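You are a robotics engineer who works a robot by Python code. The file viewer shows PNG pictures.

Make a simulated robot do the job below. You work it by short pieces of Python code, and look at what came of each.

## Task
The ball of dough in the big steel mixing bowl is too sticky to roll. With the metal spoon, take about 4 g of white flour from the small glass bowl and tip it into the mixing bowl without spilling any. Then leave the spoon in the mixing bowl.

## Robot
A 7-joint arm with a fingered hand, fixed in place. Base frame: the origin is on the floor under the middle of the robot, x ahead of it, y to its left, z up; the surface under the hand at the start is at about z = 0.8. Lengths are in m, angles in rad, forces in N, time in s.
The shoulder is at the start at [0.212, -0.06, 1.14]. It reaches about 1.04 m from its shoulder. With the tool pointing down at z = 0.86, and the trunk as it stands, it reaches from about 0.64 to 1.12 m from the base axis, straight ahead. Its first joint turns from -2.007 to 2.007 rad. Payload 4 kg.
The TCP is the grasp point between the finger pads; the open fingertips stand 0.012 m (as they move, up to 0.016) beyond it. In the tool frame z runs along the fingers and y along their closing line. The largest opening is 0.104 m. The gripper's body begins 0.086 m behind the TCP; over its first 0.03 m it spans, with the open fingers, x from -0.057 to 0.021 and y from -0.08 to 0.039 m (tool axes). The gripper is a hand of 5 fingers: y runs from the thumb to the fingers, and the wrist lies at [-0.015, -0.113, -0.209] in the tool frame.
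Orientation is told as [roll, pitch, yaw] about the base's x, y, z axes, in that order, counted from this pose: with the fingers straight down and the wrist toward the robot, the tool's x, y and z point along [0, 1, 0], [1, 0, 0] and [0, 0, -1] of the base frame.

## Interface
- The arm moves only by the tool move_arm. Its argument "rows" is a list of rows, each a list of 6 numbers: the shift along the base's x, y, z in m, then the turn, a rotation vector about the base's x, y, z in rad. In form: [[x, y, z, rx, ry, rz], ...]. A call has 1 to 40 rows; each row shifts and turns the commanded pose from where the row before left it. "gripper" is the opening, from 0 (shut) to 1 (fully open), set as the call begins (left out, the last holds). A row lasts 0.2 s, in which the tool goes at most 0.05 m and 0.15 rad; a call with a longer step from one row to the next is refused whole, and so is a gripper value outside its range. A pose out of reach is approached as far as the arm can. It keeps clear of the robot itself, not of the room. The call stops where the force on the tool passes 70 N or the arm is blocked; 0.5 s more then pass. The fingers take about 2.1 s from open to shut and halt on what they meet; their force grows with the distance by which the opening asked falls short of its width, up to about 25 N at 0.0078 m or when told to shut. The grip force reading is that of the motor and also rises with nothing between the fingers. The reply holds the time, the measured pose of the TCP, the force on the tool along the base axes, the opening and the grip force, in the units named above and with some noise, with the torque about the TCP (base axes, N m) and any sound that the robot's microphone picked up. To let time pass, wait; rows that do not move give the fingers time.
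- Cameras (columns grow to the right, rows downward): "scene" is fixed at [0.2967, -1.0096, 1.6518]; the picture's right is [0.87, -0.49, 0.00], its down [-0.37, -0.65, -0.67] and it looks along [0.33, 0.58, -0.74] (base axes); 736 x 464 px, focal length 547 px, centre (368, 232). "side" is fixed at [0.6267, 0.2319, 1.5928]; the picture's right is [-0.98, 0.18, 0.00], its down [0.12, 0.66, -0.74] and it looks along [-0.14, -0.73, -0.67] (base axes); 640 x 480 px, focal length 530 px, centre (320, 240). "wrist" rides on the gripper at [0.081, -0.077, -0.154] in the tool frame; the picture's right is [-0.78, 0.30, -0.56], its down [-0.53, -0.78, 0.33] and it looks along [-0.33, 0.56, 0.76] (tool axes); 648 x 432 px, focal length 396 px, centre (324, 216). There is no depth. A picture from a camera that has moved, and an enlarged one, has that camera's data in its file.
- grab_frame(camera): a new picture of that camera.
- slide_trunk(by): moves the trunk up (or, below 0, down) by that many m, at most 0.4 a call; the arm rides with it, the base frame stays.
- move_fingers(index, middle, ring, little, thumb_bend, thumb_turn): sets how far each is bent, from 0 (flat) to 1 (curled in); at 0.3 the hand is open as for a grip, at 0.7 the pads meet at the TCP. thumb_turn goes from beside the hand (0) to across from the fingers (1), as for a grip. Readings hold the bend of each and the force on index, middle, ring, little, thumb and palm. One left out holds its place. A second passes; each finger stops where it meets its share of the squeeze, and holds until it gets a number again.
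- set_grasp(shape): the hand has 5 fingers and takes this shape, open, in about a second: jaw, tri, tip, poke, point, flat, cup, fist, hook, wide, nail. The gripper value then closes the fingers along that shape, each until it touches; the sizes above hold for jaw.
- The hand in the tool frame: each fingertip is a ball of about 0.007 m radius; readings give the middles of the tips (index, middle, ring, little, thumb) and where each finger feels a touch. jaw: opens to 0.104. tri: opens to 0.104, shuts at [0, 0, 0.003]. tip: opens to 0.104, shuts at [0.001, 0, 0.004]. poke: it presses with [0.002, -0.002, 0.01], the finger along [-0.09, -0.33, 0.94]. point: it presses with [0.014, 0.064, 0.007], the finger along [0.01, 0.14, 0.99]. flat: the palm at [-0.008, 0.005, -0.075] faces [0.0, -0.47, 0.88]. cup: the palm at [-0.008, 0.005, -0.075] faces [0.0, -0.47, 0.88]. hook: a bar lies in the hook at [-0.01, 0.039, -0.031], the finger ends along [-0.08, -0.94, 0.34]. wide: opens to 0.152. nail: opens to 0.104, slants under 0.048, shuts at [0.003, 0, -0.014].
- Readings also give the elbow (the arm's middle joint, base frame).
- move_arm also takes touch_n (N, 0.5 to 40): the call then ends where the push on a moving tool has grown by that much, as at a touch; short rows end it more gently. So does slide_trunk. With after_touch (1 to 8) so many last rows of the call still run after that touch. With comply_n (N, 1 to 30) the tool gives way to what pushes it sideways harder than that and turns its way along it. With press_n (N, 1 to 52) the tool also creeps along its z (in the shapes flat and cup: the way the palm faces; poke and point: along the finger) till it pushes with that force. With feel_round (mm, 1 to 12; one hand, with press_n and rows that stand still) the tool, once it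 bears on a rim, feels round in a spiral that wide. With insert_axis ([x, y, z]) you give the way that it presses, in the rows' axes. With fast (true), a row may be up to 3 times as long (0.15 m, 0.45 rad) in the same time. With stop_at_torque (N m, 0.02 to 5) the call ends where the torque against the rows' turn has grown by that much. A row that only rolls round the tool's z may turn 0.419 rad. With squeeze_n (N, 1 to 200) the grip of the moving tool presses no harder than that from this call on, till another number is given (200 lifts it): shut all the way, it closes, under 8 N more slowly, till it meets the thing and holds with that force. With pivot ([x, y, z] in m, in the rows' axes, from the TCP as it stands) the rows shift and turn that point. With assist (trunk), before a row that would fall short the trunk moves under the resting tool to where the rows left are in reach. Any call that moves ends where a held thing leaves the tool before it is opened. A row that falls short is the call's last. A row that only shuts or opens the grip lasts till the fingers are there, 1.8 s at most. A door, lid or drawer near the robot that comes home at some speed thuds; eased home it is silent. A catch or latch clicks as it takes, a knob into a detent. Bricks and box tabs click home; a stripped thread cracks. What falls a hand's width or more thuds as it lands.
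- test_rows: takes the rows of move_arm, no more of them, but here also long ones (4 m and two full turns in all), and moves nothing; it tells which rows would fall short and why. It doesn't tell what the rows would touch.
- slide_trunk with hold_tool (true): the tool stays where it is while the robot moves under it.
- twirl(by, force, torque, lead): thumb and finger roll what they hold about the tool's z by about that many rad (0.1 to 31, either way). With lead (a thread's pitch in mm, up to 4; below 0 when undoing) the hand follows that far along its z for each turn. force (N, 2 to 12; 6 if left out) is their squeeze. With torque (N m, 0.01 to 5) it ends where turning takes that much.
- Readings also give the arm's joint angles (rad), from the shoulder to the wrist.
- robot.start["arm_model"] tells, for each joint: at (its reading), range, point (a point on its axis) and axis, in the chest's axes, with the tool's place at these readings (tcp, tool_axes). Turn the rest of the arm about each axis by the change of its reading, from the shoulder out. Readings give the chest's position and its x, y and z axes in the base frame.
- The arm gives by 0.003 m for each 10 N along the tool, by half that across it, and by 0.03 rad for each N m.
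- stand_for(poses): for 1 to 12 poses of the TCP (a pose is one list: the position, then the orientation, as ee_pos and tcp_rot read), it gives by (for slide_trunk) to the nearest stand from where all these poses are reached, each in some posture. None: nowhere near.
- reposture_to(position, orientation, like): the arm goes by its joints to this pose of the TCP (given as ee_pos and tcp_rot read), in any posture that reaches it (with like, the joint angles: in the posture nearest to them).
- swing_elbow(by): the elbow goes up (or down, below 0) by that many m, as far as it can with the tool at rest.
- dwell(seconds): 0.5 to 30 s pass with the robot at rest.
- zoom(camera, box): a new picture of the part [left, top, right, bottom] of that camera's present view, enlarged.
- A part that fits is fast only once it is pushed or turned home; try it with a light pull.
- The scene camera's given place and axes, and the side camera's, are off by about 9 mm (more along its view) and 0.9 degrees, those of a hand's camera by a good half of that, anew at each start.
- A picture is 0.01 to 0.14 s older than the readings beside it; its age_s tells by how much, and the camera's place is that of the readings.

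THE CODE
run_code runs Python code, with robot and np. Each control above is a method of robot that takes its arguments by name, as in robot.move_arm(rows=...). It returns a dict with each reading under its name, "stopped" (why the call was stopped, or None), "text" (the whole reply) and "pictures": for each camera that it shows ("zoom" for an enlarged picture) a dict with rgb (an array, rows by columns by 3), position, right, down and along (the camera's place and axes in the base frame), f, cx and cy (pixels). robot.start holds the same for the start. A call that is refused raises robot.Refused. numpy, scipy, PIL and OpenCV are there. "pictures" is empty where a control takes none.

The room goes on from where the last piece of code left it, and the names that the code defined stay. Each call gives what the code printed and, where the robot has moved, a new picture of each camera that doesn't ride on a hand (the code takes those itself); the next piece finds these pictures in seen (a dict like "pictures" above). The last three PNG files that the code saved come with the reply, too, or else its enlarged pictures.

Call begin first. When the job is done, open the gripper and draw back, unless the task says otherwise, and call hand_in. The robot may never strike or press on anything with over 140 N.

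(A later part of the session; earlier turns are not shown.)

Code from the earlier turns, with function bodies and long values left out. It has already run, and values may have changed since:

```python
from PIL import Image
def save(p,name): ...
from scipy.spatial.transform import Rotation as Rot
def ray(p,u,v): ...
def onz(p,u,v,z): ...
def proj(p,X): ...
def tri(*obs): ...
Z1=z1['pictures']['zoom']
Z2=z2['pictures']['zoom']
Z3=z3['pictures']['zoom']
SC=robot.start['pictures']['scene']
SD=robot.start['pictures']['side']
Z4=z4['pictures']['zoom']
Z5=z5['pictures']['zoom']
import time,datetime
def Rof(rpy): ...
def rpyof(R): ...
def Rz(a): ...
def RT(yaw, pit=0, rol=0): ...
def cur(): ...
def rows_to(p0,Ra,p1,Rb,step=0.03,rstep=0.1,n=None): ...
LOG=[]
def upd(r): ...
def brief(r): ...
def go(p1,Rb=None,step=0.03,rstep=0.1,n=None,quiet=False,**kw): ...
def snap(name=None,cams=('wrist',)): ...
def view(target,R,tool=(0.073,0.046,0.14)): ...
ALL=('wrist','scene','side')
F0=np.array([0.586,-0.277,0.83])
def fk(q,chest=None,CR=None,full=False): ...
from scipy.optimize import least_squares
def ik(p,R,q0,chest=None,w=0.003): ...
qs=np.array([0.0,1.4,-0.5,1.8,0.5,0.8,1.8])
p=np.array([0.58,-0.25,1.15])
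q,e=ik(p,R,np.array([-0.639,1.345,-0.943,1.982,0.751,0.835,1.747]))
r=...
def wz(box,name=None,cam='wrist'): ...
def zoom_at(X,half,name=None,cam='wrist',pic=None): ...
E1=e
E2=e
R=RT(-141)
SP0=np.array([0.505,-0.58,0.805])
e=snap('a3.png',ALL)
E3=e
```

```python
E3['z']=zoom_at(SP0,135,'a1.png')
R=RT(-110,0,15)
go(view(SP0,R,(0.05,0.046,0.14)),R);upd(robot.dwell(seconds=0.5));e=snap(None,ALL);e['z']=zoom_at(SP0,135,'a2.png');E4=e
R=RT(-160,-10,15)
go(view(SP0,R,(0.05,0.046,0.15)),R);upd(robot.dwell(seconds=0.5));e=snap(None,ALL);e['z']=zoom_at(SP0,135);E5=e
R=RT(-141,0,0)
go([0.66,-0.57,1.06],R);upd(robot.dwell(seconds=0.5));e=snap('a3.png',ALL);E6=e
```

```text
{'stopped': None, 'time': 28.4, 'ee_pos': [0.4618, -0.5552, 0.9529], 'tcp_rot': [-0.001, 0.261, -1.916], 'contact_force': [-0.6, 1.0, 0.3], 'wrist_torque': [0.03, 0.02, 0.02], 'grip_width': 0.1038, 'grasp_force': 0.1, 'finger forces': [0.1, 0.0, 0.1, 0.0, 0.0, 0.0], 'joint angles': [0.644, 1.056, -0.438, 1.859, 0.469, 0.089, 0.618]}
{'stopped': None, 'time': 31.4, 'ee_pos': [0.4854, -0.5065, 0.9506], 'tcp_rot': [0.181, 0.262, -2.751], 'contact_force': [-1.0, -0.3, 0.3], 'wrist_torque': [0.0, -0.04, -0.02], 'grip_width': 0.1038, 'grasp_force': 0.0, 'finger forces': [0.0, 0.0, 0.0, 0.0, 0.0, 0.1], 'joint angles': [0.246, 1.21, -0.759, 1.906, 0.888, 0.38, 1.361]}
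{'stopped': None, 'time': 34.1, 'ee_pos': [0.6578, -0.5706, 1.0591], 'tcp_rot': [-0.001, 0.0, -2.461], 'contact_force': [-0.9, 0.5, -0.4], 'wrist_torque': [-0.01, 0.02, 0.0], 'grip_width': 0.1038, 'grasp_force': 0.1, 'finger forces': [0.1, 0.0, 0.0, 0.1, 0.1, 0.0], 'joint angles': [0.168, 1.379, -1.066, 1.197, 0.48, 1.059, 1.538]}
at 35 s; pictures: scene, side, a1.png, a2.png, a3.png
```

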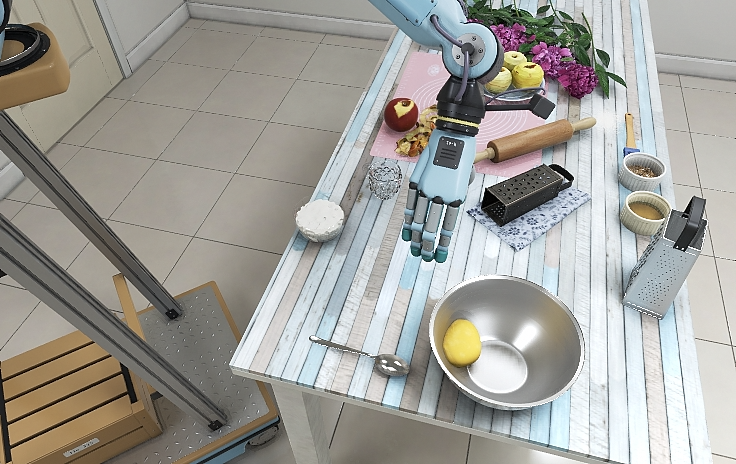

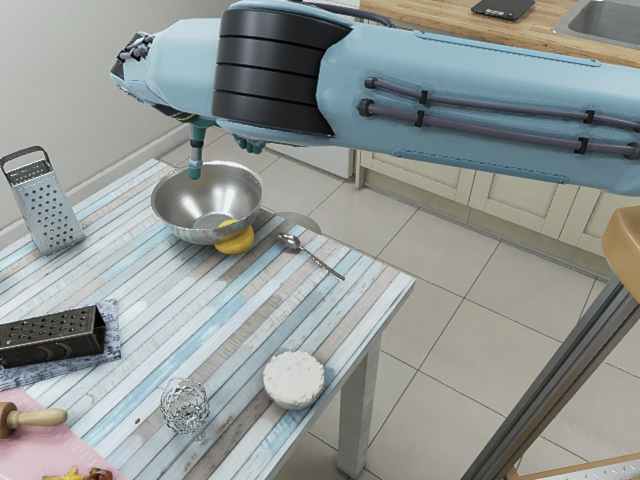

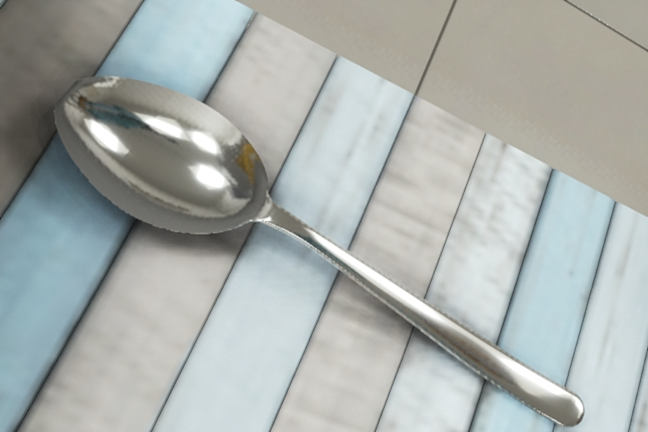

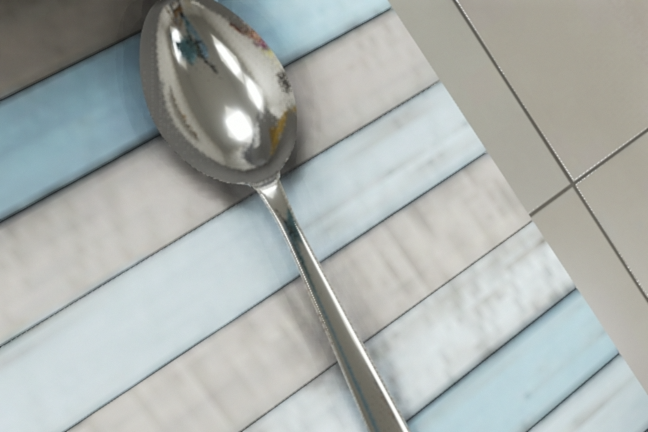

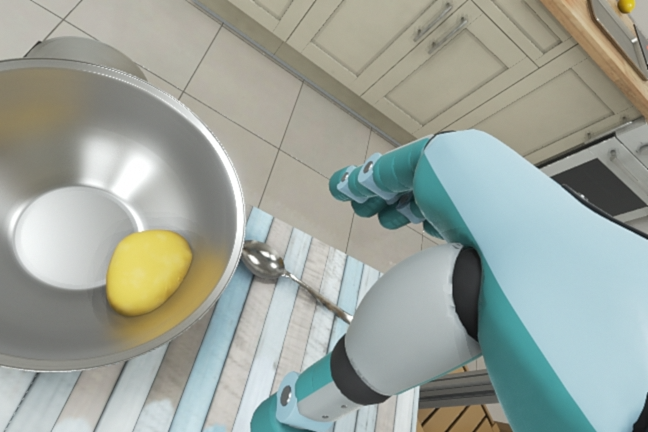

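```python
import cv2
X0,X1,Y0,Y1=0.25,1.0,-0.9,-0.05
def rect(p,z=0.8,res=0.001,box=(X0,X1,Y0,Y1),mask=None):
    xs=np.arange(box[0],box[1],res);ys=np.arange(box[3],box[2],-res)
    G=np.stack(list(np.meshgrid(xs,ys))+[np.full((len(ys),len(xs)),z)],-1)
    uv=proj(p,G).astype(np.float32)
    front=((G-np.array(p['position']))@np.array(p['along']))>0.02
    im=cv2.remap(np.asarray(p['rgb']).astype(np.uint8),uv[...,0]-0.5,uv[...,1]-0.5,cv2.INTER_CUBIC)
    if mask is None: mask=np.full(np.asarray(p['rgb']).shape[:2],255,np.uint8)
    m=cv2.remap(mask,uv[...,0]-0.5,uv[...,1]-0.5,cv2.INTER_NEAREST)*front
    return im*(m>0)[...,None],m
HM=np.full((432,648),255,np.uint8)
cv2.fillPoly(HM,[np.array([[322,170],[375,145],[430,125],[485,122],[570,178],[648,222],[648,432],[240,432],[250,400],[280,365],[335,330],[365,280],[420,240],[350,222]])],0)
print(len(LOG))
ims=[rect(SC)[0],rect(SD)[0],rect(LOG[5]['pics']['wrist'],mask=HM)[0],rect(E3['pics']['wrist'],mask=HM)[0]]
Image.fromarray(np.vstack([np.hstack(ims[:2]),np.hstack(ims[2:])])).save('a1.png')
for i,e in enumerate(LOG):
    w=e['pics']['wrist'];print(i,e['p'],e['R'].T@(w['position']-e['p']),e['R'].T@w['along'],e['R'].T@w['right'])
```

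```text
13
0 [ 0.674 -0.299  1.187] [ 0.081 -0.077 -0.154] [-0.334  0.557  0.76 ] [-0.775  0.296 -0.558]
1 [ 0.54  -0.35   0.971] [ 0.084 -0.076 -0.154] [-0.336  0.555  0.761] [-0.776  0.295 -0.557]
2 [ 0.521 -0.324  0.97 ] [ 0.081 -0.077 -0.153] [-0.336  0.556  0.76 ] [-0.776  0.295 -0.558]
3 [ 0.521 -0.325  0.97 ] [ 0.082 -0.076 -0.154] [-0.335  0.555  0.761] [-0.776  0.296 -0.557]
4 [ 0.523 -0.324  1.17 ] [ 0.08  -0.079 -0.154] [-0.332  0.556  0.762] [-0.777  0.297 -0.555]
5 [ 0.581 -0.25   1.149] [ 0.08  -0.076 -0.156] [-0.336  0.554  0.762] [-0.777  0.294 -0.557]
6 [ 0.576 -0.192  0.952] [ 0.081 -0.077 -0.154] [-0.334  0.554  0.762] [-0.777  0.296 -0.556]
7 [ 0.59  -0.222  0.966] [ 0.081 -0.077 -0.155] [-0.333  0.556  0.761] [-0.777  0.296 -0.556]
8 [ 0.547 -0.402  1.   ] [ 0.081 -0.078 -0.155] [-0.336  0.554  0.761] [-0.774  0.297 -0.559]
9 [ 0.509 -0.51   0.946] [ 0.082 -0.077 -0.155] [-0.334  0.555  0.762] [-0.776  0.296 -0.556]
10 [ 0.462 -0.555  0.952] [ 0.08  -0.076 -0.154] [-0.335  0.555  0.761] [-0.776  0.295 -0.557]
11 [ 0.485 -0.507  0.951] [ 0.081 -0.078 -0.154] [-0.333  0.557  0.76 ] [-0.775  0.297 -0.558]
12 [ 0.658 -0.571  1.059] [ 0.082 -0.076 -0.155] [-0.332  0.553  0.764] [-0.778  0.297 -0.554]
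at 35 s; pictures: a1.png
```

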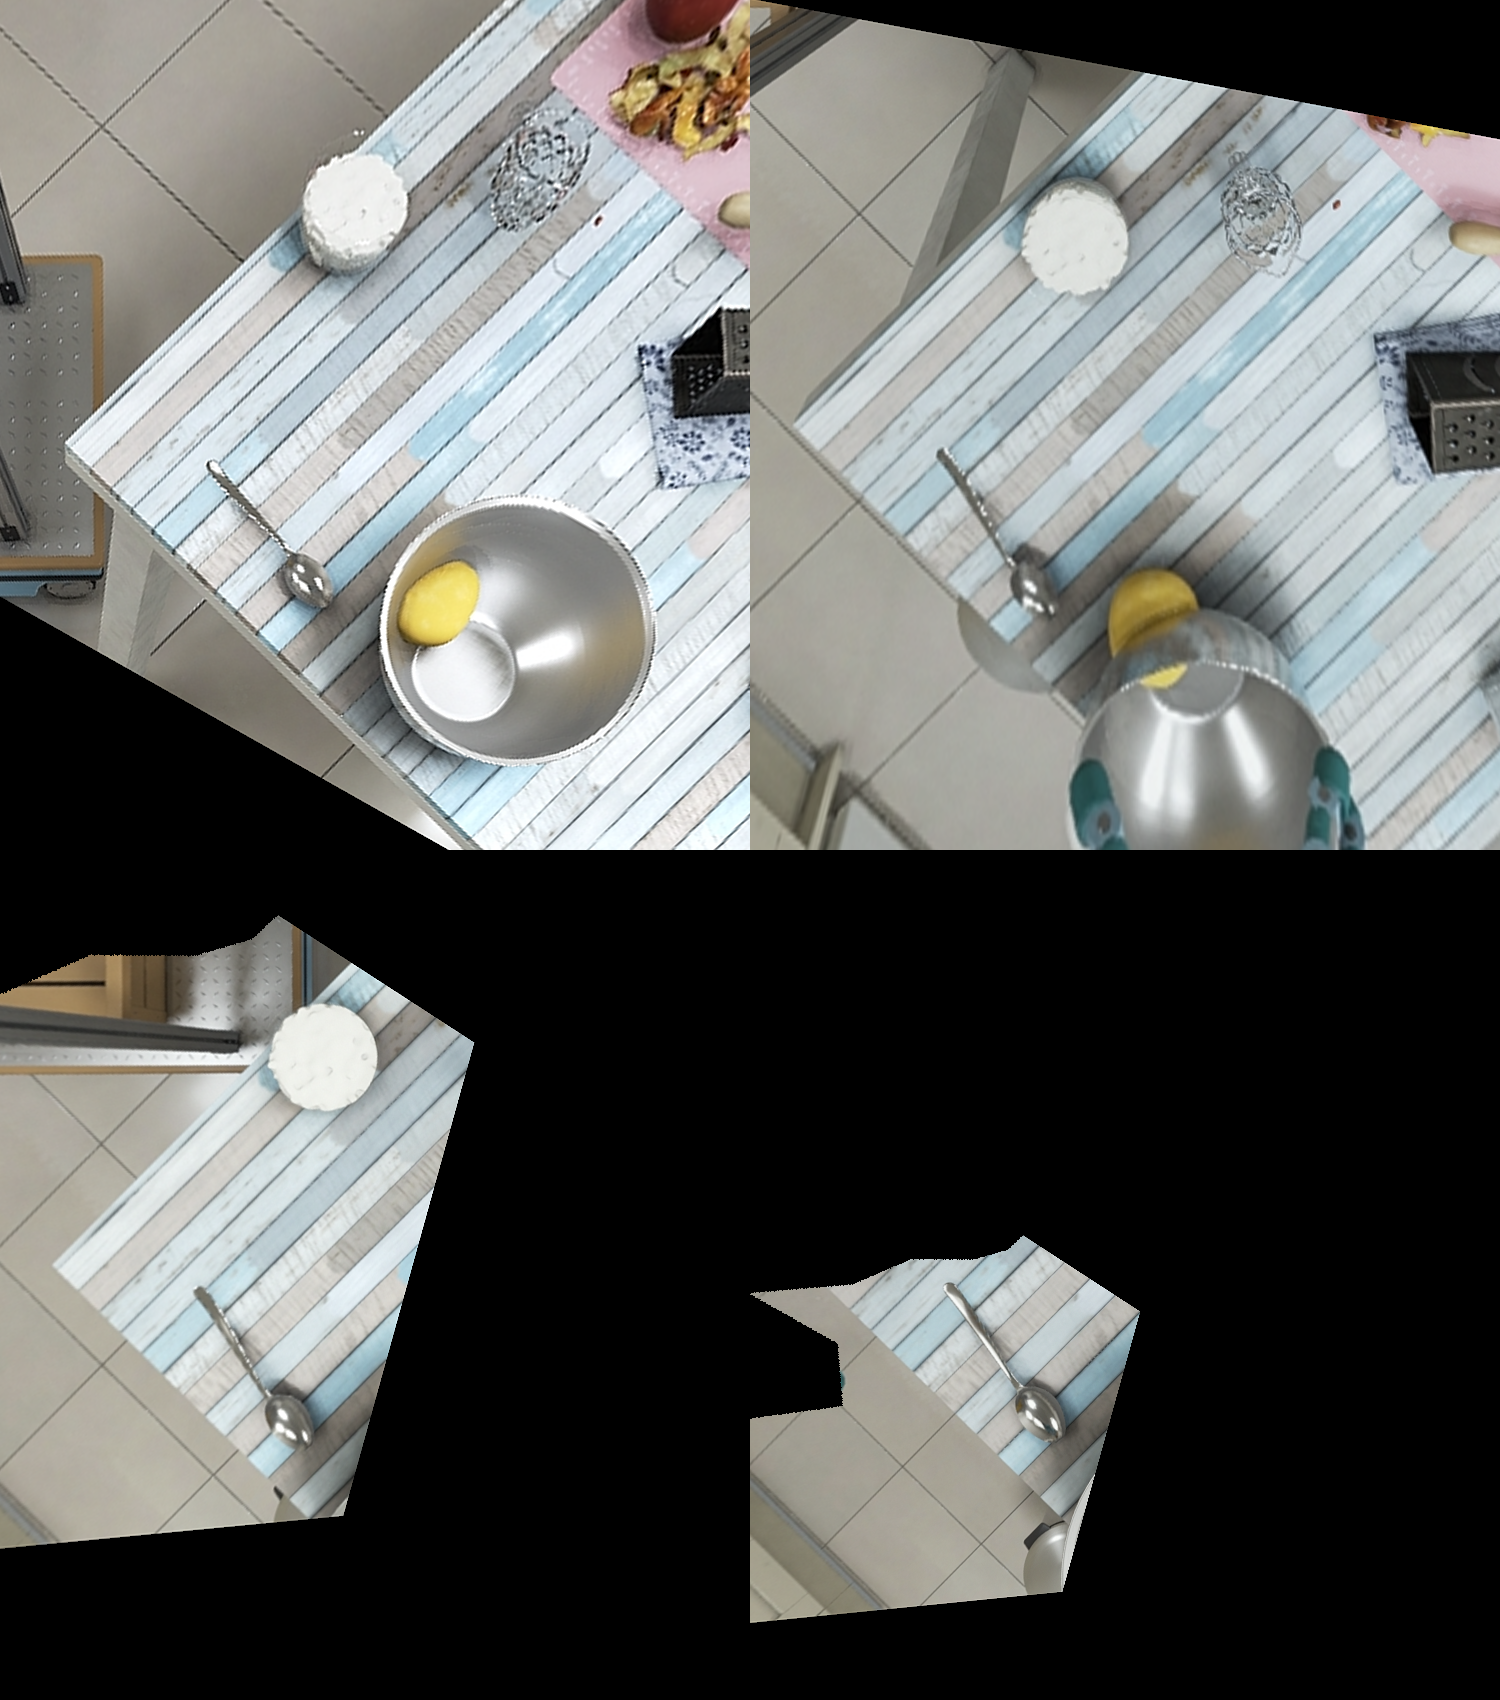

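```python
def tablemask(off):
    m=np.zeros((850,750),np.uint8)
    cv2.fillPoly(m,[(np.array([[78,442],[560,10],[540,80],[750,285],[630,335],[650,500],[750,500],[750,850],[500,850]])+off).astype(np.int32)],255)
    for c,r in (((355,215),72),((535,170),75),((515,630),150)):
        cv2.circle(m,(int(c[0]+off[0]),int(c[1]+off[1])),r,0,-1)
    cv2.line(m,(212+off[0],465+off[1]),(290+off[0],555+off[1]),0,22);cv2.circle(m,(305+off[0],580+off[1]),38,0,-1)
    return m
TM=tablemask((0,0))
dpl=np.array([np.cos(np.radians(42)),-np.sin(np.radians(42))])
def feat(im):
    g=cv2.GaussianBlur(np.log(im.astype(np.float32)+20),(0,0),1.6)
    gx=cv2.Sobel(g,cv2.CV_32F,1,0);gy=cv2.Sobel(g,cv2.CV_32F,0,1)
    a=(gx*dpl[0]+gy*dpl[1]).mean(-1);c=(-gx*dpl[1]+gy*dpl[0]).mean(-1)
    return np.dstack([np.tanh(a*10),0.5*np.tanh(c*3)]).astype(np.float32)
def gp(u,v,z=0.8): return np.array([X0+u*0.001,Y1-v*0.001,z])
ref=feat(rect(SC)[0]);hs=20
cand=[(u,v) for v in range(hs,850-hs,16) for u in range(hs,750-hs,16) if TM[v-hs:v+hs+1,u-hs:u+hs+1].min()>0]
print(len(cand))
views=[('side',SD,None)]+[(i,e['pics']['wrist'],HM) for i,e in enumerate(LOG)]
OBS=[]
for nm,p,mk in views:
    im,m=rect(p,mask=mk);f=feat(im);m=cv2.erode(m.astype(np.uint8),np.ones((2*hs+9,2*hs+9),np.uint8));L=[]
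    for k,(u,v) in enumerate(cand):
        s=42
        if u-hs-s<0 or v-hs-s<0 or u+hs+s>=750 or v+hs+s>=850: continue
        res=cv2.matchTemplate(f[v-hs-s:v+hs+s+1,u-hs-s:u+hs+s+1],ref[v-hs:v+hs+1,u-hs:u+hs+1],cv2.TM_CCOEFF_NORMED)
        res=np.where(m[v-s:v+s+1,u-s:u+s+1]>0,res,-1)
        j,i=np.unravel_index(res.argmax(),res.shape)
        if res[j,i]<0.7 or min(i,j)==0 or max(i,j)==2*s or res[j-1:j+2,i-1:i+2].min()<-0.9: continue
        r2=res.copy();r2[max(0,j-4):j+5,max(0,i-4):i+5]=-1
        if res[j,i]-r2.max()<0.07: continue
        di=0.5*(res[j,i-1]-res[j,i+1])/(res[j,i-1]-2*res[j,i]+res[j,i+1]);dj=0.5*(res[j-1,i]-res[j+1,i])/(res[j-1,i]-2*res[j,i]+res[j+1,i])
        L.append((k,i-s+di,j-s+dj))
    if L:
        L=np.array(L);med=np.median(L[:,1:],0);L=L[np.linalg.norm(L[:,1:]-med,axis=1)<9]
        print(nm,len(L),med,L[:,1:].std(0))
        for k,du,dv in L:
            u,v=cand[int(k)];OBS.append((nm,int(k),proj(p,gp(u+du,v+dv))))
```

```text
449
side 207 [-16.692 -15.994] [2.037 1.975]
0 113 [ -5.662 -30.053] [0.507 1.181]
1 120 [ -6.809 -33.085] [0.505 0.848]
2 140 [ -7.919 -31.267] [0.637 1.19 ]
3 148 [ -6.81  -30.761] [0.482 1.33 ]
4 228 [ -7.331 -30.824] [0.427 1.109]
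5 153 [-10.88  -27.207] [0.435 1.086]
6 88 [ -8.988 -27.477] [0.6   0.815]
7 94 [ -7.302 -29.478] [0.206 0.529]
8 121 [-10.277 -28.974] [0.31 0.93]
9 18 [-10.788 -27.939] [0.245 0.57 ]
10 20 [-10.395 -26.959] [0.268 0.454]
11 18 [-11.034 -27.509] [0.134 0.454]
12 13 [-11.063 -25.632] [0.155 0.218]
at 35 s; pictures: none, as the robot has not moved
```

```python
def adj(p,x):
    C=np.stack([p['right'],p['down'],p['along']],1).astype(float)
    U,_,Vt=np.linalg.svd(C);C=U@Vt
    C2=C@Rot.from_rotvec(x[3:6]).as_matrix()
    q=dict(p);q['position']=np.array(p['position'])+C@x[:3];q['right'],q['down'],q['along']=C2.T
    return q
def onzv(p,uv,z):
    d=np.array(p['along'])+np.outer((uv[:,0]-p['cx'])/p['f'],p['right'])+np.outer((uv[:,1]-p['cy'])/p['f'],p['down'])
    return np.array(p['position'])+d*((z-p['position'][2])/d[:,2])[:,None]
scuv=np.array([proj(SC,gp(u,v)) for u,v in cand])
grp={}
for nm,k,uv in OBS: grp.setdefault(nm,[]).append((k,*uv))
grp={k:np.array(v) for k,v in grp.items()}
names=[n for n in grp if n!='side']
def resid(x):
    P=onzv(adj(SC,x[6:12]),scuv,x[18]);out=[]
    for nm,a in grp.items():
        if nm=='side': p=adj(SD,x[12:18])
        else:
            j=names.index(nm);p=adj(LOG[nm]['pics']['wrist'],x[:6]+x[19+6*j:25+6*j])
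        out.append(((onzv(p,a[:,1:],x[18])-P[a[:,0].astype(int)])[:,:2]/0.0005).ravel())
    pr=np.r_[x[:3]/0.005,x[3:6]/0.009,x[6:9]/0.01,x[9:12]/0.016,x[12:15]/0.01,x[15:18]/0.016,(x[19:].reshape(-1,6)/np.array([.0002]*3+[.0005]*3)).ravel()]
    return np.r_[np.concatenate(out),pr]
x=np.zeros(19+6*len(names));x[18]=0.8
s=least_squares(resid,x,x_scale=0.001);s=least_squares(resid,s.x,loss='soft_l1',x_scale=0.001)
xc=s.x;cov=np.linalg.inv(s.jac.T@s.jac)
print(np.sqrt(np.mean(s.fun**2)));print((xc[:18]*1000).reshape(3,6),xc[18]);print(np.sqrt(np.diag(cov))[:19]*1000);print(xc[19:].reshape(-1,6)*1000)
CAL={'wrist':xc[:6],'scene':xc[6:12],'side':xc[12:18]}
def C(p,cam='wrist'): return adj(p,CAL[cam])
ZT=xc[18]
print('handle end',tri((C(Z1,'scene'),110,177),(C(Z3,'side'),596,377),(C(E3['z']),581,419)))
print('neck',tri((C(Z1,'scene'),415,266),(C(Z3,'side'),463,281),(C(E3['z']),266,209),(C(E4['z']),267,183)))
print('tip',tri((C(Z1,'scene'),576,322),(C(Z3,'side'),400,247),(C(E3['z']),63,91)))
```

```text
0.5674419668430958
[[  0.315   0.539   0.51   -5.527   0.11    3.189]
 [ -6.911  -4.596   9.92   10.098 -13.777  15.702]
 [ -2.194   5.645   2.7    -6.64   -3.019  -1.869]] 0.7991832771553248
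[0.53  0.388 0.68  0.716 0.59  0.809 0.855 0.723 1.102 0.406 0.815 0.766 1.253 1.211 1.034 0.955 1.249 0.799 0.857]
[[-0.314  0.077  0.084 -0.913 -1.613  0.727]
 [ 0.37   0.707  0.029 -0.747  0.67  -0.598]
 [ 0.396 -0.462 -0.814  0.698 -0.131  0.156]
 [-0.135  0.091 -0.188 -0.088 -0.326  0.057]
 [ 0.045 -0.462  0.16   0.398  0.278  0.006]
 [-0.141  0.324 -0.356 -0.161 -0.748 -1.817]
 [ 0.112  0.256  0.275 -1.37   0.385 -0.141]
 [ 0.103 -0.017 -0.104  0.531  0.711 -0.113]
 [-0.291 -0.297  0.35   0.211 -0.116  1.526]
 [-0.173 -0.317  0.115  0.473 -0.263  0.166]
 [-0.269  0.204 -0.276 -0.338 -1.048 -0.161]
 [ 0.184 -0.146  0.109  0.283  0.524  0.143]
 [ 0.169  0.02  -0.001 -0.038  0.556 -0.122]]
handle end (array([ 0.447, -0.482,  0.801]), [0.0009, 0.001, 0.0015])
neck (array([ 0.525, -0.584,  0.815]), [0.0007, 0.0007, 0.0003, 0.0008])
tip (array([ 0.564, -0.632,  0.813]), [0.0006, 0.0017, 0.002])
at 35 s; pictures: none, as the robot has not moved
```

```python
def fitcircle(obs,x0):
    def f(x):
        return np.concatenate([np.linalg.norm(onzv(p,np.array(uv,float),x[2])[:,:2]-x[:2],axis=1)-x[3] for p,uv in obs])
    s=least_squares(f,x0,loss='soft_l1',f_scale=0.001);return s.x,np.abs(s.fun).mean()
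def circ(x,n=120):
    a=np.linspace(0,2*np.pi,n);return np.c_[x[0]+x[3]*np.cos(a),x[1]+x[3]*np.sin(a),np.full(n,x[2])]
def draw(p,curves,enh=False,dots=True,scale=1):
    im=np.asarray(p['rgb']).astype(np.uint8).copy()
    if enh:
        f=im.astype(np.float32);b=cv2.GaussianBlur(f,(0,0),4);im=np.clip(b*0.8+(f-b)*3.5,0,255).astype(np.uint8)
    if scale!=1: im=cv2.resize(im,None,fx=scale,fy=scale,interpolation=cv2.INTER_CUBIC)
    cols=[(255,0,0),(0,160,0),(0,0,255),(255,0,255),(255,128,0),(0,200,200)]
    for i,c in enumerate(curves):
        for u,v in proj(p,np.atleast_2d(c))*scale:
            if abs(u)<5000 and abs(v)<5000: cv2.circle(im,(int(u),int(v)),1,cols[i%6],-1)
    return im
def grid(ims,name,nc=2):
    H=max(i.shape[0] for i in ims);W=max(i.shape[1] for i in ims)
    ims=[np.pad(i,((0,H-i.shape[0]),(0,W-i.shape[1]),(0,0))) for i in ims]
    while len(ims)%nc: ims.append(np.zeros_like(ims[0]))
    Image.fromarray(np.vstack([np.hstack(ims[i:i+nc]) for i in range(0,len(ims),nc)])).save(name)
cZ2,cZ4,cE1,cE2=C(Z2,'scene'),C(Z4,'side'),C(E1['z']),C(E2['z'])
GR,e=fitcircle([(cZ2,[(127,240),(160,187),(220,157),(290,157),(340,180),(366,235),(340,285),(290,314),(230,322),(170,305),(135,275)]),
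(cZ4,[(152,225),(190,140),(250,98),(310,89),(380,99),(440,137),(477,215),(450,300),(380,350),(300,364),(220,340),(165,285)]),
(cE1,[(330,87),(400,94),(470,130),(520,190),(538,260),(525,320),(250,105),(200,160),(177,240)]),
(cE2,[(330,100),(420,120),(480,180),(505,260),(495,350),(203,280),(215,200),(250,140)])],[0.585,-0.25,0.85,0.055])
np.set_printoptions(precision=4);print(GR,e)
print('dimple',tri((cZ2,326,230),(cZ4,198,267),(cE1,240,301),(cE2,225,278)))
print('dimple2',tri((cZ2,275,271),(cZ4,289,217),(cE1,330,228),(cE2,329,236)))
grid([draw(p,[circ(GR,40)],True) for p in (cZ2,cZ4,cE1,cE2)],'a1.png')
cZ5,cZ3,cE6=C(Z5,'scene'),C(Z3,'side'),C(E6['pics']['wrist'])
MR,e=fitcircle([(cZ5,[(135,200),(160,122),(230,62),(330,42),(450,70),(540,140),(586,250),(550,360),(470,413),(380,426),(260,392),(170,310)]),
(cZ3,[(100,222),(200,233),(290,207),(350,160),(364,120),(200,32),(130,42)]),
(cE6,[(30,58),(120,72),(200,122),(245,215),(215,308),(150,352),(60,371)])],[0.7,-0.68,0.9,0.12]);print(MR,e)
MB,e=fitcircle([(cZ5,[(330,235),(395,262),(419,320),(390,372),(335,385),(275,362),(247,315)]),(cE6,[(80,186),(125,200),(15,235),(35,275),(75,289),(35,198)]),(cZ3,[(220,184),(175,198),(156,222),(265,192)])],[0.7,-0.68,0.805,0.05]);print(MB,e)
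grid([draw(p,[circ(MR,60),circ(MB,40)]) for p in (cZ5,cZ3,cE6)],'a2.png')
```

```text
[ 0.5833 -0.2553  0.856   0.0527] 0.0006180784654445605
dimple (array([ 0.6218, -0.2549,  0.8393]), [0.0006, 0.0003, 0.0005, 0.0004])
dimple2 (array([ 0.59  , -0.2677,  0.8407]), [0.0007, 0.0, 0.0007, 0.0005])
[ 0.7006 -0.6937  0.899   0.12  ] 0.000987908275384392
[ 0.6998 -0.6951  0.8013  0.0498] 0.0008178974043683097
at 35 s; pictures: a1.png, a2.png
```

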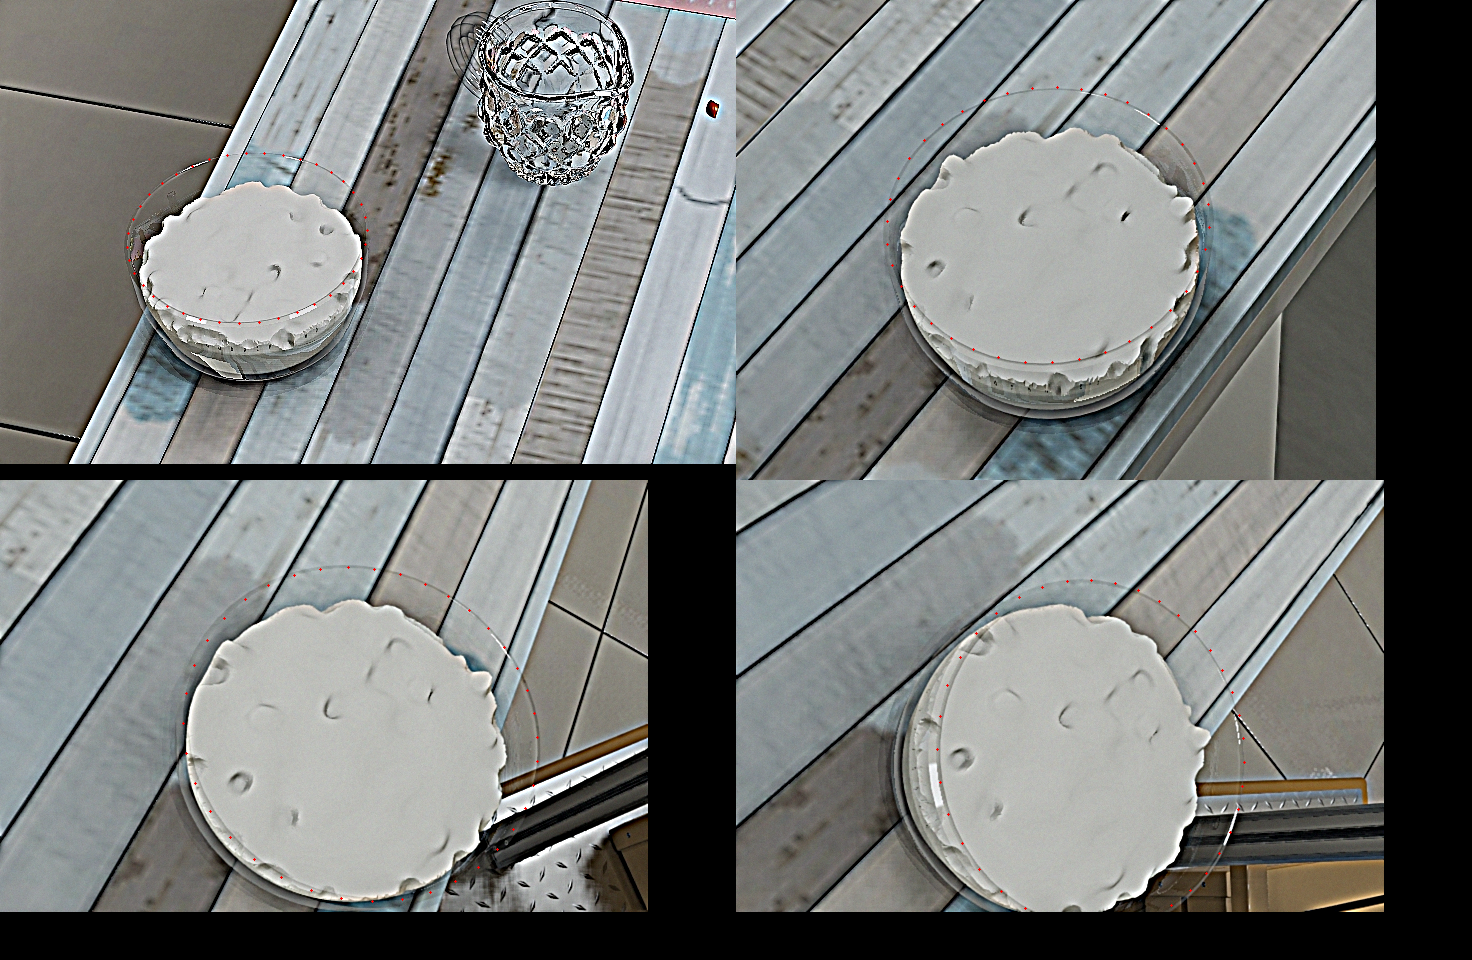

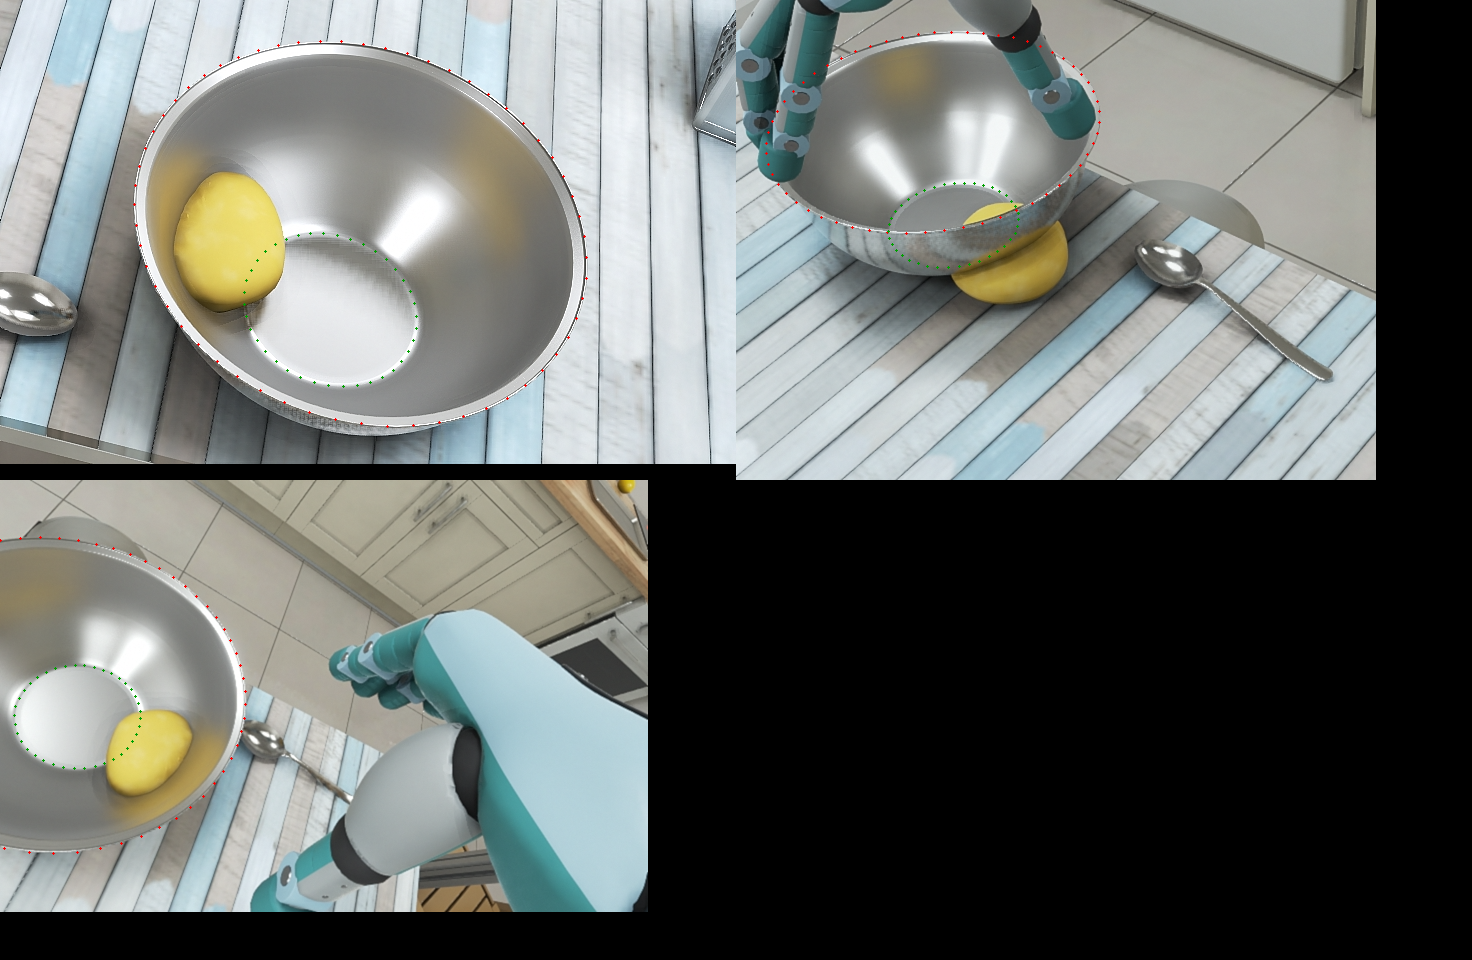

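```python
H0=np.array([0.447,-0.482,0]);ang=np.radians(-52.0);ua=np.array([np.cos(ang),np.sin(ang),0]);ta=np.array([-np.sin(ang),np.cos(ang),0])
def srect(p,z,res=0.0002):
    ss=np.arange(-0.01,0.205,res);tt=np.arange(0.035,-0.035,-res);Sg,Tg=np.meshgrid(ss,tt)
    G=H0+Sg[...,None]*ua+Tg[...,None]*ta+np.array([0,0,z]);uv=proj(p,G).astype(np.float32)
    im=cv2.remap(np.asarray(p['rgb']).astype(np.uint8),uv[...,0]-0.5,uv[...,1]-0.5,cv2.INTER_CUBIC)
    for s_ in np.arange(0,0.2,0.01):
        for t_ in np.arange(-0.03,0.031,0.01):
            cv2.circle(im,(int(round((s_+0.01)/res)),int(round((0.035-t_)/res))),2 if (round(s_*100)%5==0) else 1,(255,0,0),-1)
    return im
VS=[C(Z1,'scene'),C(Z3,'side'),C(E3['z']),C(E5['z'])]
for p in VS:
    o=p['position']-(H0+0.1*ua+[0,0,0.81]);print(o@ua/o[2],o@ta/o[2])
grid([srect(p,0.81) for p in VS],'a1.png',1)
```

```text
0.2543102172164568 -0.5213469615111895
-0.7099098224147168 0.7516913117722847
0.1425056998230731 0.3824198725766118
0.0029348773541769298 0.10129449754620994
at 35 s; pictures: a1.png
```

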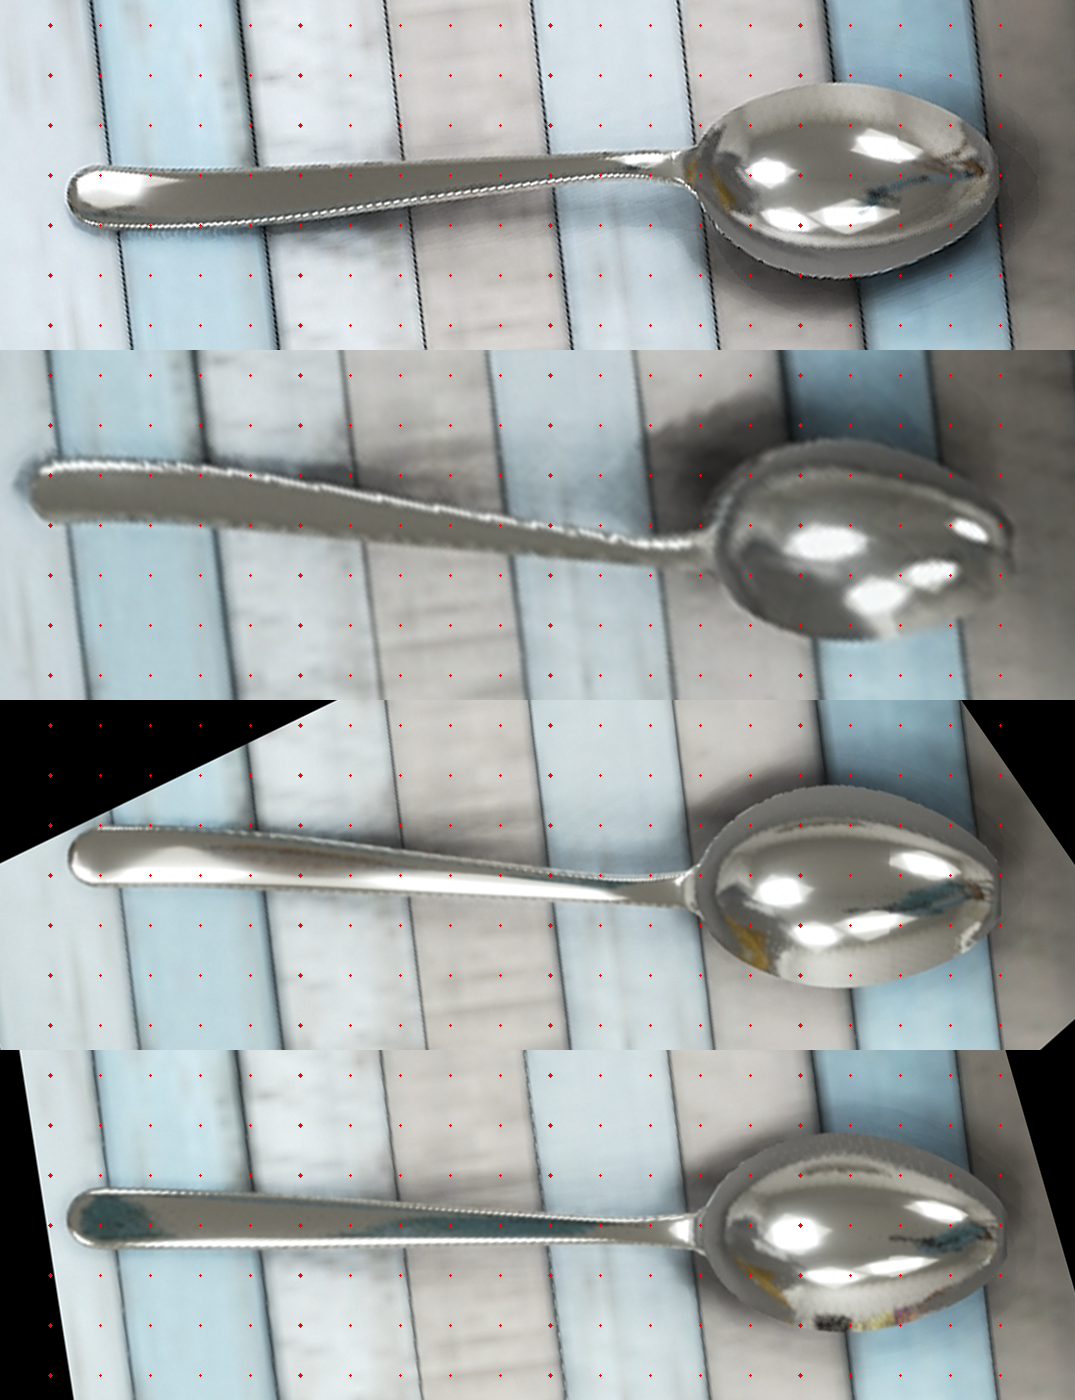

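```python
R=RT(-142)
go([0.50,-0.52,0.96],R)
ZR=[[0]*6]
def grip(g,n=1,**kw):
    return upd(robot.move_arm(rows=ZR*n,gripper=g,**kw))
ims=[]
for shp in ('jaw','tri'):
    upd(robot.set_grasp(shape=shp))
    for g in (0.4,0.25,0.15,0.08):
        r=grip(g,2);print(shp,g,r['grip_width'],r['fingertips'],r['bend'])
    ims.append(np.asarray(zoom_at(cur()[0]+[0,0,0.02],62,cam='scene')['rgb']))
    ims.append(np.asarray(zoom_at(cur()[0],110)['rgb']))
grid(ims,'a1.png')
for T in (0.5,0.5,0.5,0.5,3,3,3,3):
    r=upd(robot.dwell(seconds=T));print(T,r['contact_force'],r['wrist_torque'])
print(r['text'])
```

```text
{'stopped': None, 'time': 36.6, 'ee_pos': [0.5015, -0.5198, 0.9585], 'tcp_rot': [0.005, 0.0, -2.477], 'contact_force': [-0.3, -0.5, -0.8], 'wrist_torque': [0.01, 0.02, 0.02], 'grip_width': 0.1038, 'grasp_force': 0.0, 'finger forces': [0.0, 0.1, 0.1, 0.0, 0.1, 0.0], 'joint angles': [0.096, 1.4, -0.935, 1.733, 0.644, 0.572, 1.375]}
jaw 0.4 0.0419 [[0.0058, 0.0283, 0.004], [-0.0108, 0.0284, 0.0044], [-0.0274, 0.0288, -0.0003], [-0.0429, 0.0302, -0.0121], [0.0, -0.0283, 0.0027]] [0.54, 0.54, 0.54, 0.54, 0.53, 1.0]
jaw 0.25 0.0274 [[0.0054, 0.0197, 0.004], [-0.0113, 0.02, 0.0031], [-0.0273, 0.0207, 0.0009], [-0.0428, 0.0232, -0.0121], [-0.0006, -0.02, 0.0026]] [0.6, 0.6, 0.6, 0.6, 0.59, 1.0]
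jaw 0.15 0.0149 [[0.0065, 0.0141, 0.0037], [-0.0115, 0.0148, 0.0039], [-0.027, 0.0159, -0.0005], [-0.0427, 0.0176, -0.012], [-0.0002, -0.0151, 0.0023]] [0.65, 0.64, 0.64, 0.64, 0.64, 1.0]
jaw 0.08 0.0083 [[0.0062, 0.012, 0.0047], [-0.0109, 0.012, 0.0041], [-0.0268, 0.012, 0.0002], [-0.0431, 0.0129, -0.0123], [0.0, -0.0124, 0.0033]] [0.67, 0.66, 0.67, 0.67, 0.67, 1.0]
tri 0.4 0.0404 [[0.0083, 0.0278, 0.0046], [-0.0091, 0.0282, 0.0038], [-0.0251, -0.0076, -0.0555], [-0.0373, -0.0079, -0.0618], [-0.0001, -0.0289, 0.003]] [0.54, 0.54, 0.95, 0.96, 0.56, 1.0]
tri 0.25 0.025 [[0.0076, 0.0199, 0.004], [-0.0095, 0.0198, 0.0043], [-0.0251, -0.0076, -0.0555], [-0.0373, -0.0079, -0.0618], [-0.0001, -0.0204, 0.0031]] [0.6, 0.6, 0.95, 0.96, 0.6, 1.0]
tri 0.15 0.0149 [[0.0078, 0.0136, 0.004], [-0.0086, 0.0152, 0.0041], [-0.0251, -0.0076, -0.0555], [-0.0359, -0.0088, -0.0618], [-0.0001, -0.0152, 0.0033]] [0.64, 0.64, 0.95, 0.96, 0.64, 1.0]
tri 0.08 0.0068 [[0.0085, 0.0102, 0.0042], [-0.0091, 0.01, 0.0025], [-0.0251, -0.0067, -0.0552], [-0.0359, -0.0088, -0.0618], [-0.0006, -0.0086, 0.0019]] [0.68, 0.68, 0.95, 0.97, 0.68, 1.0]
0.5 [0.0, 1.0, 0.3] [-0.01, -0.01, 0.0]
0.5 [0.1, -0.2, -0.4] [0.01, -0.03, 0.0]
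0.5 [-0.8, 0.2, 0.6] [-0.01, 0.0, 0.01]
0.5 [-0.3, 0.6, -0.2] [0.02, -0.01, -0.01]
3 [-0.5, 1.1, -0.4] [0.02, 0.0, -0.04]
3 [-0.4, 0.7, 0.1] [-0.01, 0.03, -0.03]
3 [0.0, 0.5, 0.3] [-0.01, 0.02, 0.02]
3 [-0.2, -0.6, -0.4] [0.01, 0.0, 0.01]
time: 64.5
ee_pos: [0.5014, -0.5197, 0.9585]
tcp_rot: [0.004, 0.0, -2.477]
contact_force: [-0.2, -0.6, -0.4]
mean force: [0.12, -0.18, 0.12]
wrist_torque: [0.01, 0.0, 0.01]
grip_width: 0.0071
grasp_force: 0.0
shape: tri
bend: [0.67, 0.67, 0.95, 0.96, 0.68, 1.0]
finger forces: [0.0, 0.1, 0.0, 0.0, 0.0, 0.1]
fingertips: [[0.0084, 0.0105, 0.004], [-0.0093, 0.0114, 0.0037], [-0.0251, -0.0067, -0.0552], [-0.0359, -0.0088, -0.0618], [-0.0002, -0.0107, 0.0032]]
joint angles: [0.096, 1.4, -0.935, 1.731, 0.644, 0.572, 1.375]
elbow: [0.5917, -0.1325, 1.3947]
trunk travel left (down, up): [-0.88, 0.03]
chest position: [0.1769, 0.0003, 1.3458]
chest axes: [[1.0, 0.0, -0.0009], [0.0, 1.0, 0.0007], [0.0009, -0.0007, 1.0]]
at 64 s; pictures: scene, side, a1.png
```

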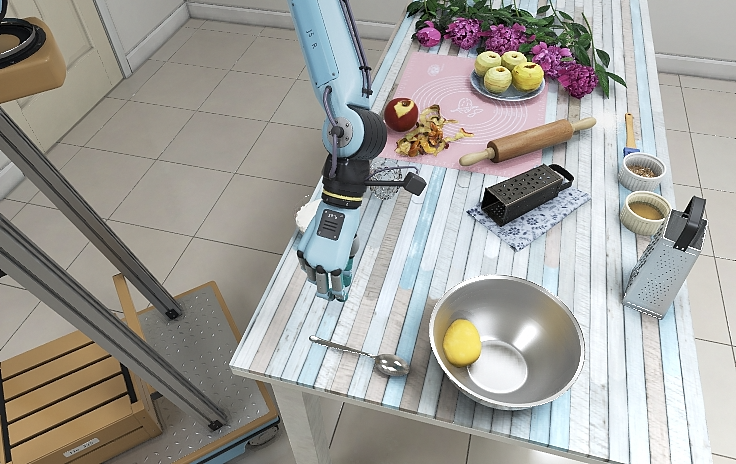

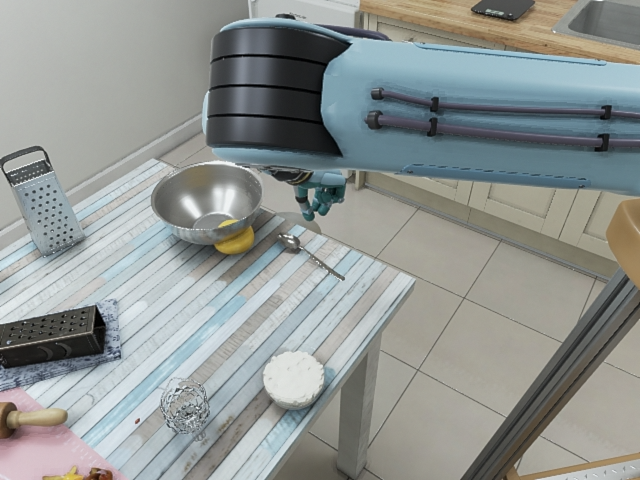

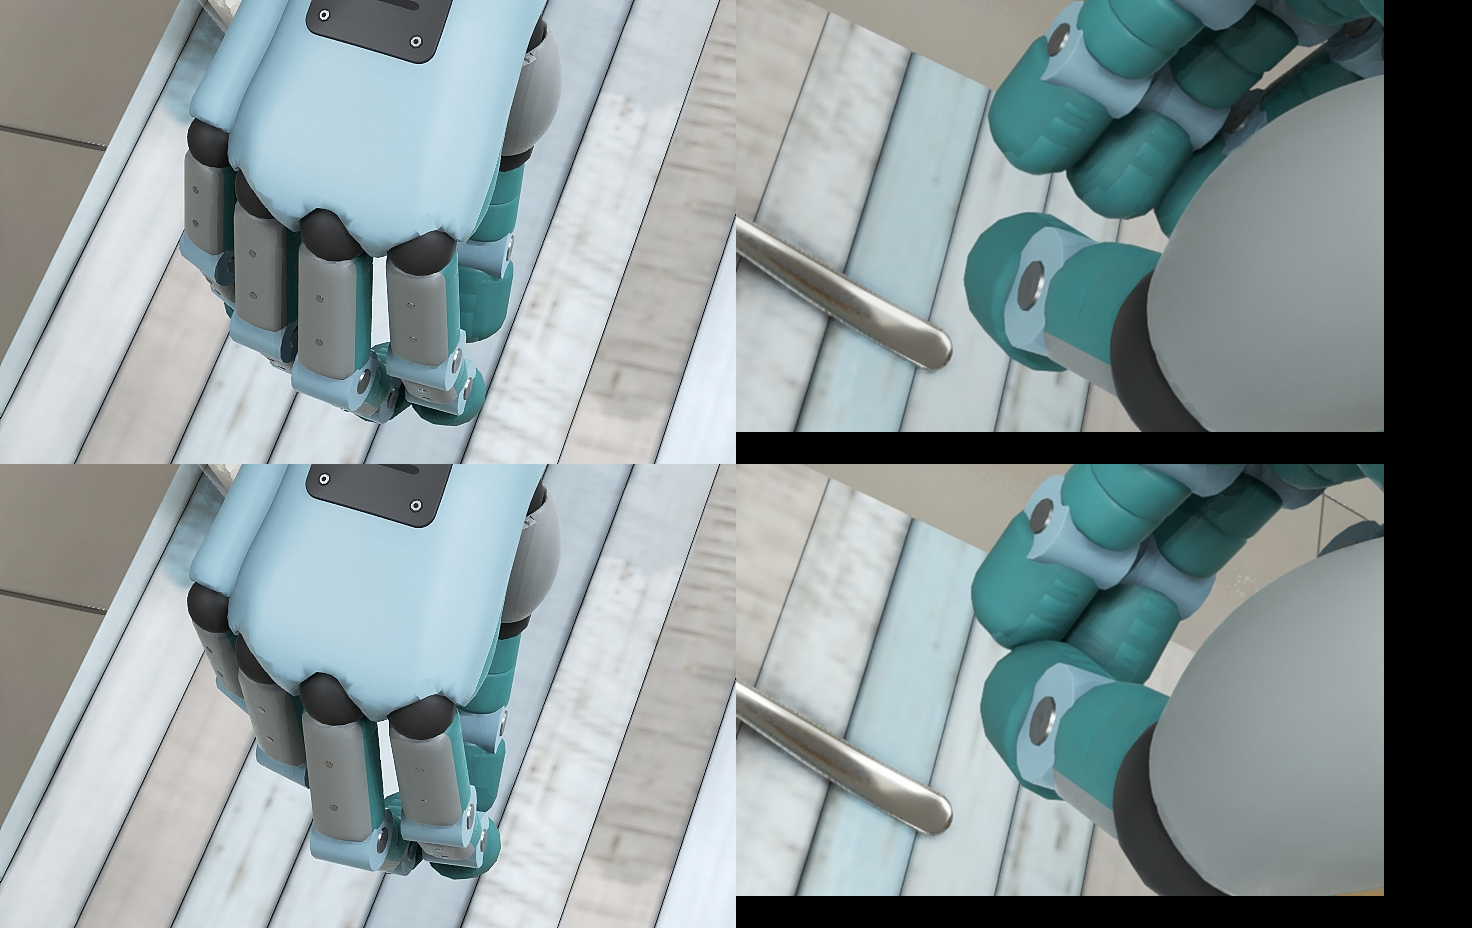

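```python
t0=time.time()
M=[]
for i in range(5):
    r=upd(robot.dwell(seconds=20));M.append(r['mean force']);print(r['mean force'],round(time.time()-t0,1))
print(np.std(M,0,ddof=1))
```

```text
[-0.02, 0.02, 0.02] 16.0
[0.04, -0.02, -0.04] 30.8
[0.0, 0.04, 0.05] 45.6
[-0.01, -0.03, -0.01] 59.9
[0.01, 0.03, 0.03] 71.9
[0.023  0.0311 0.0354]
at 164 s; pictures: scene, side
```

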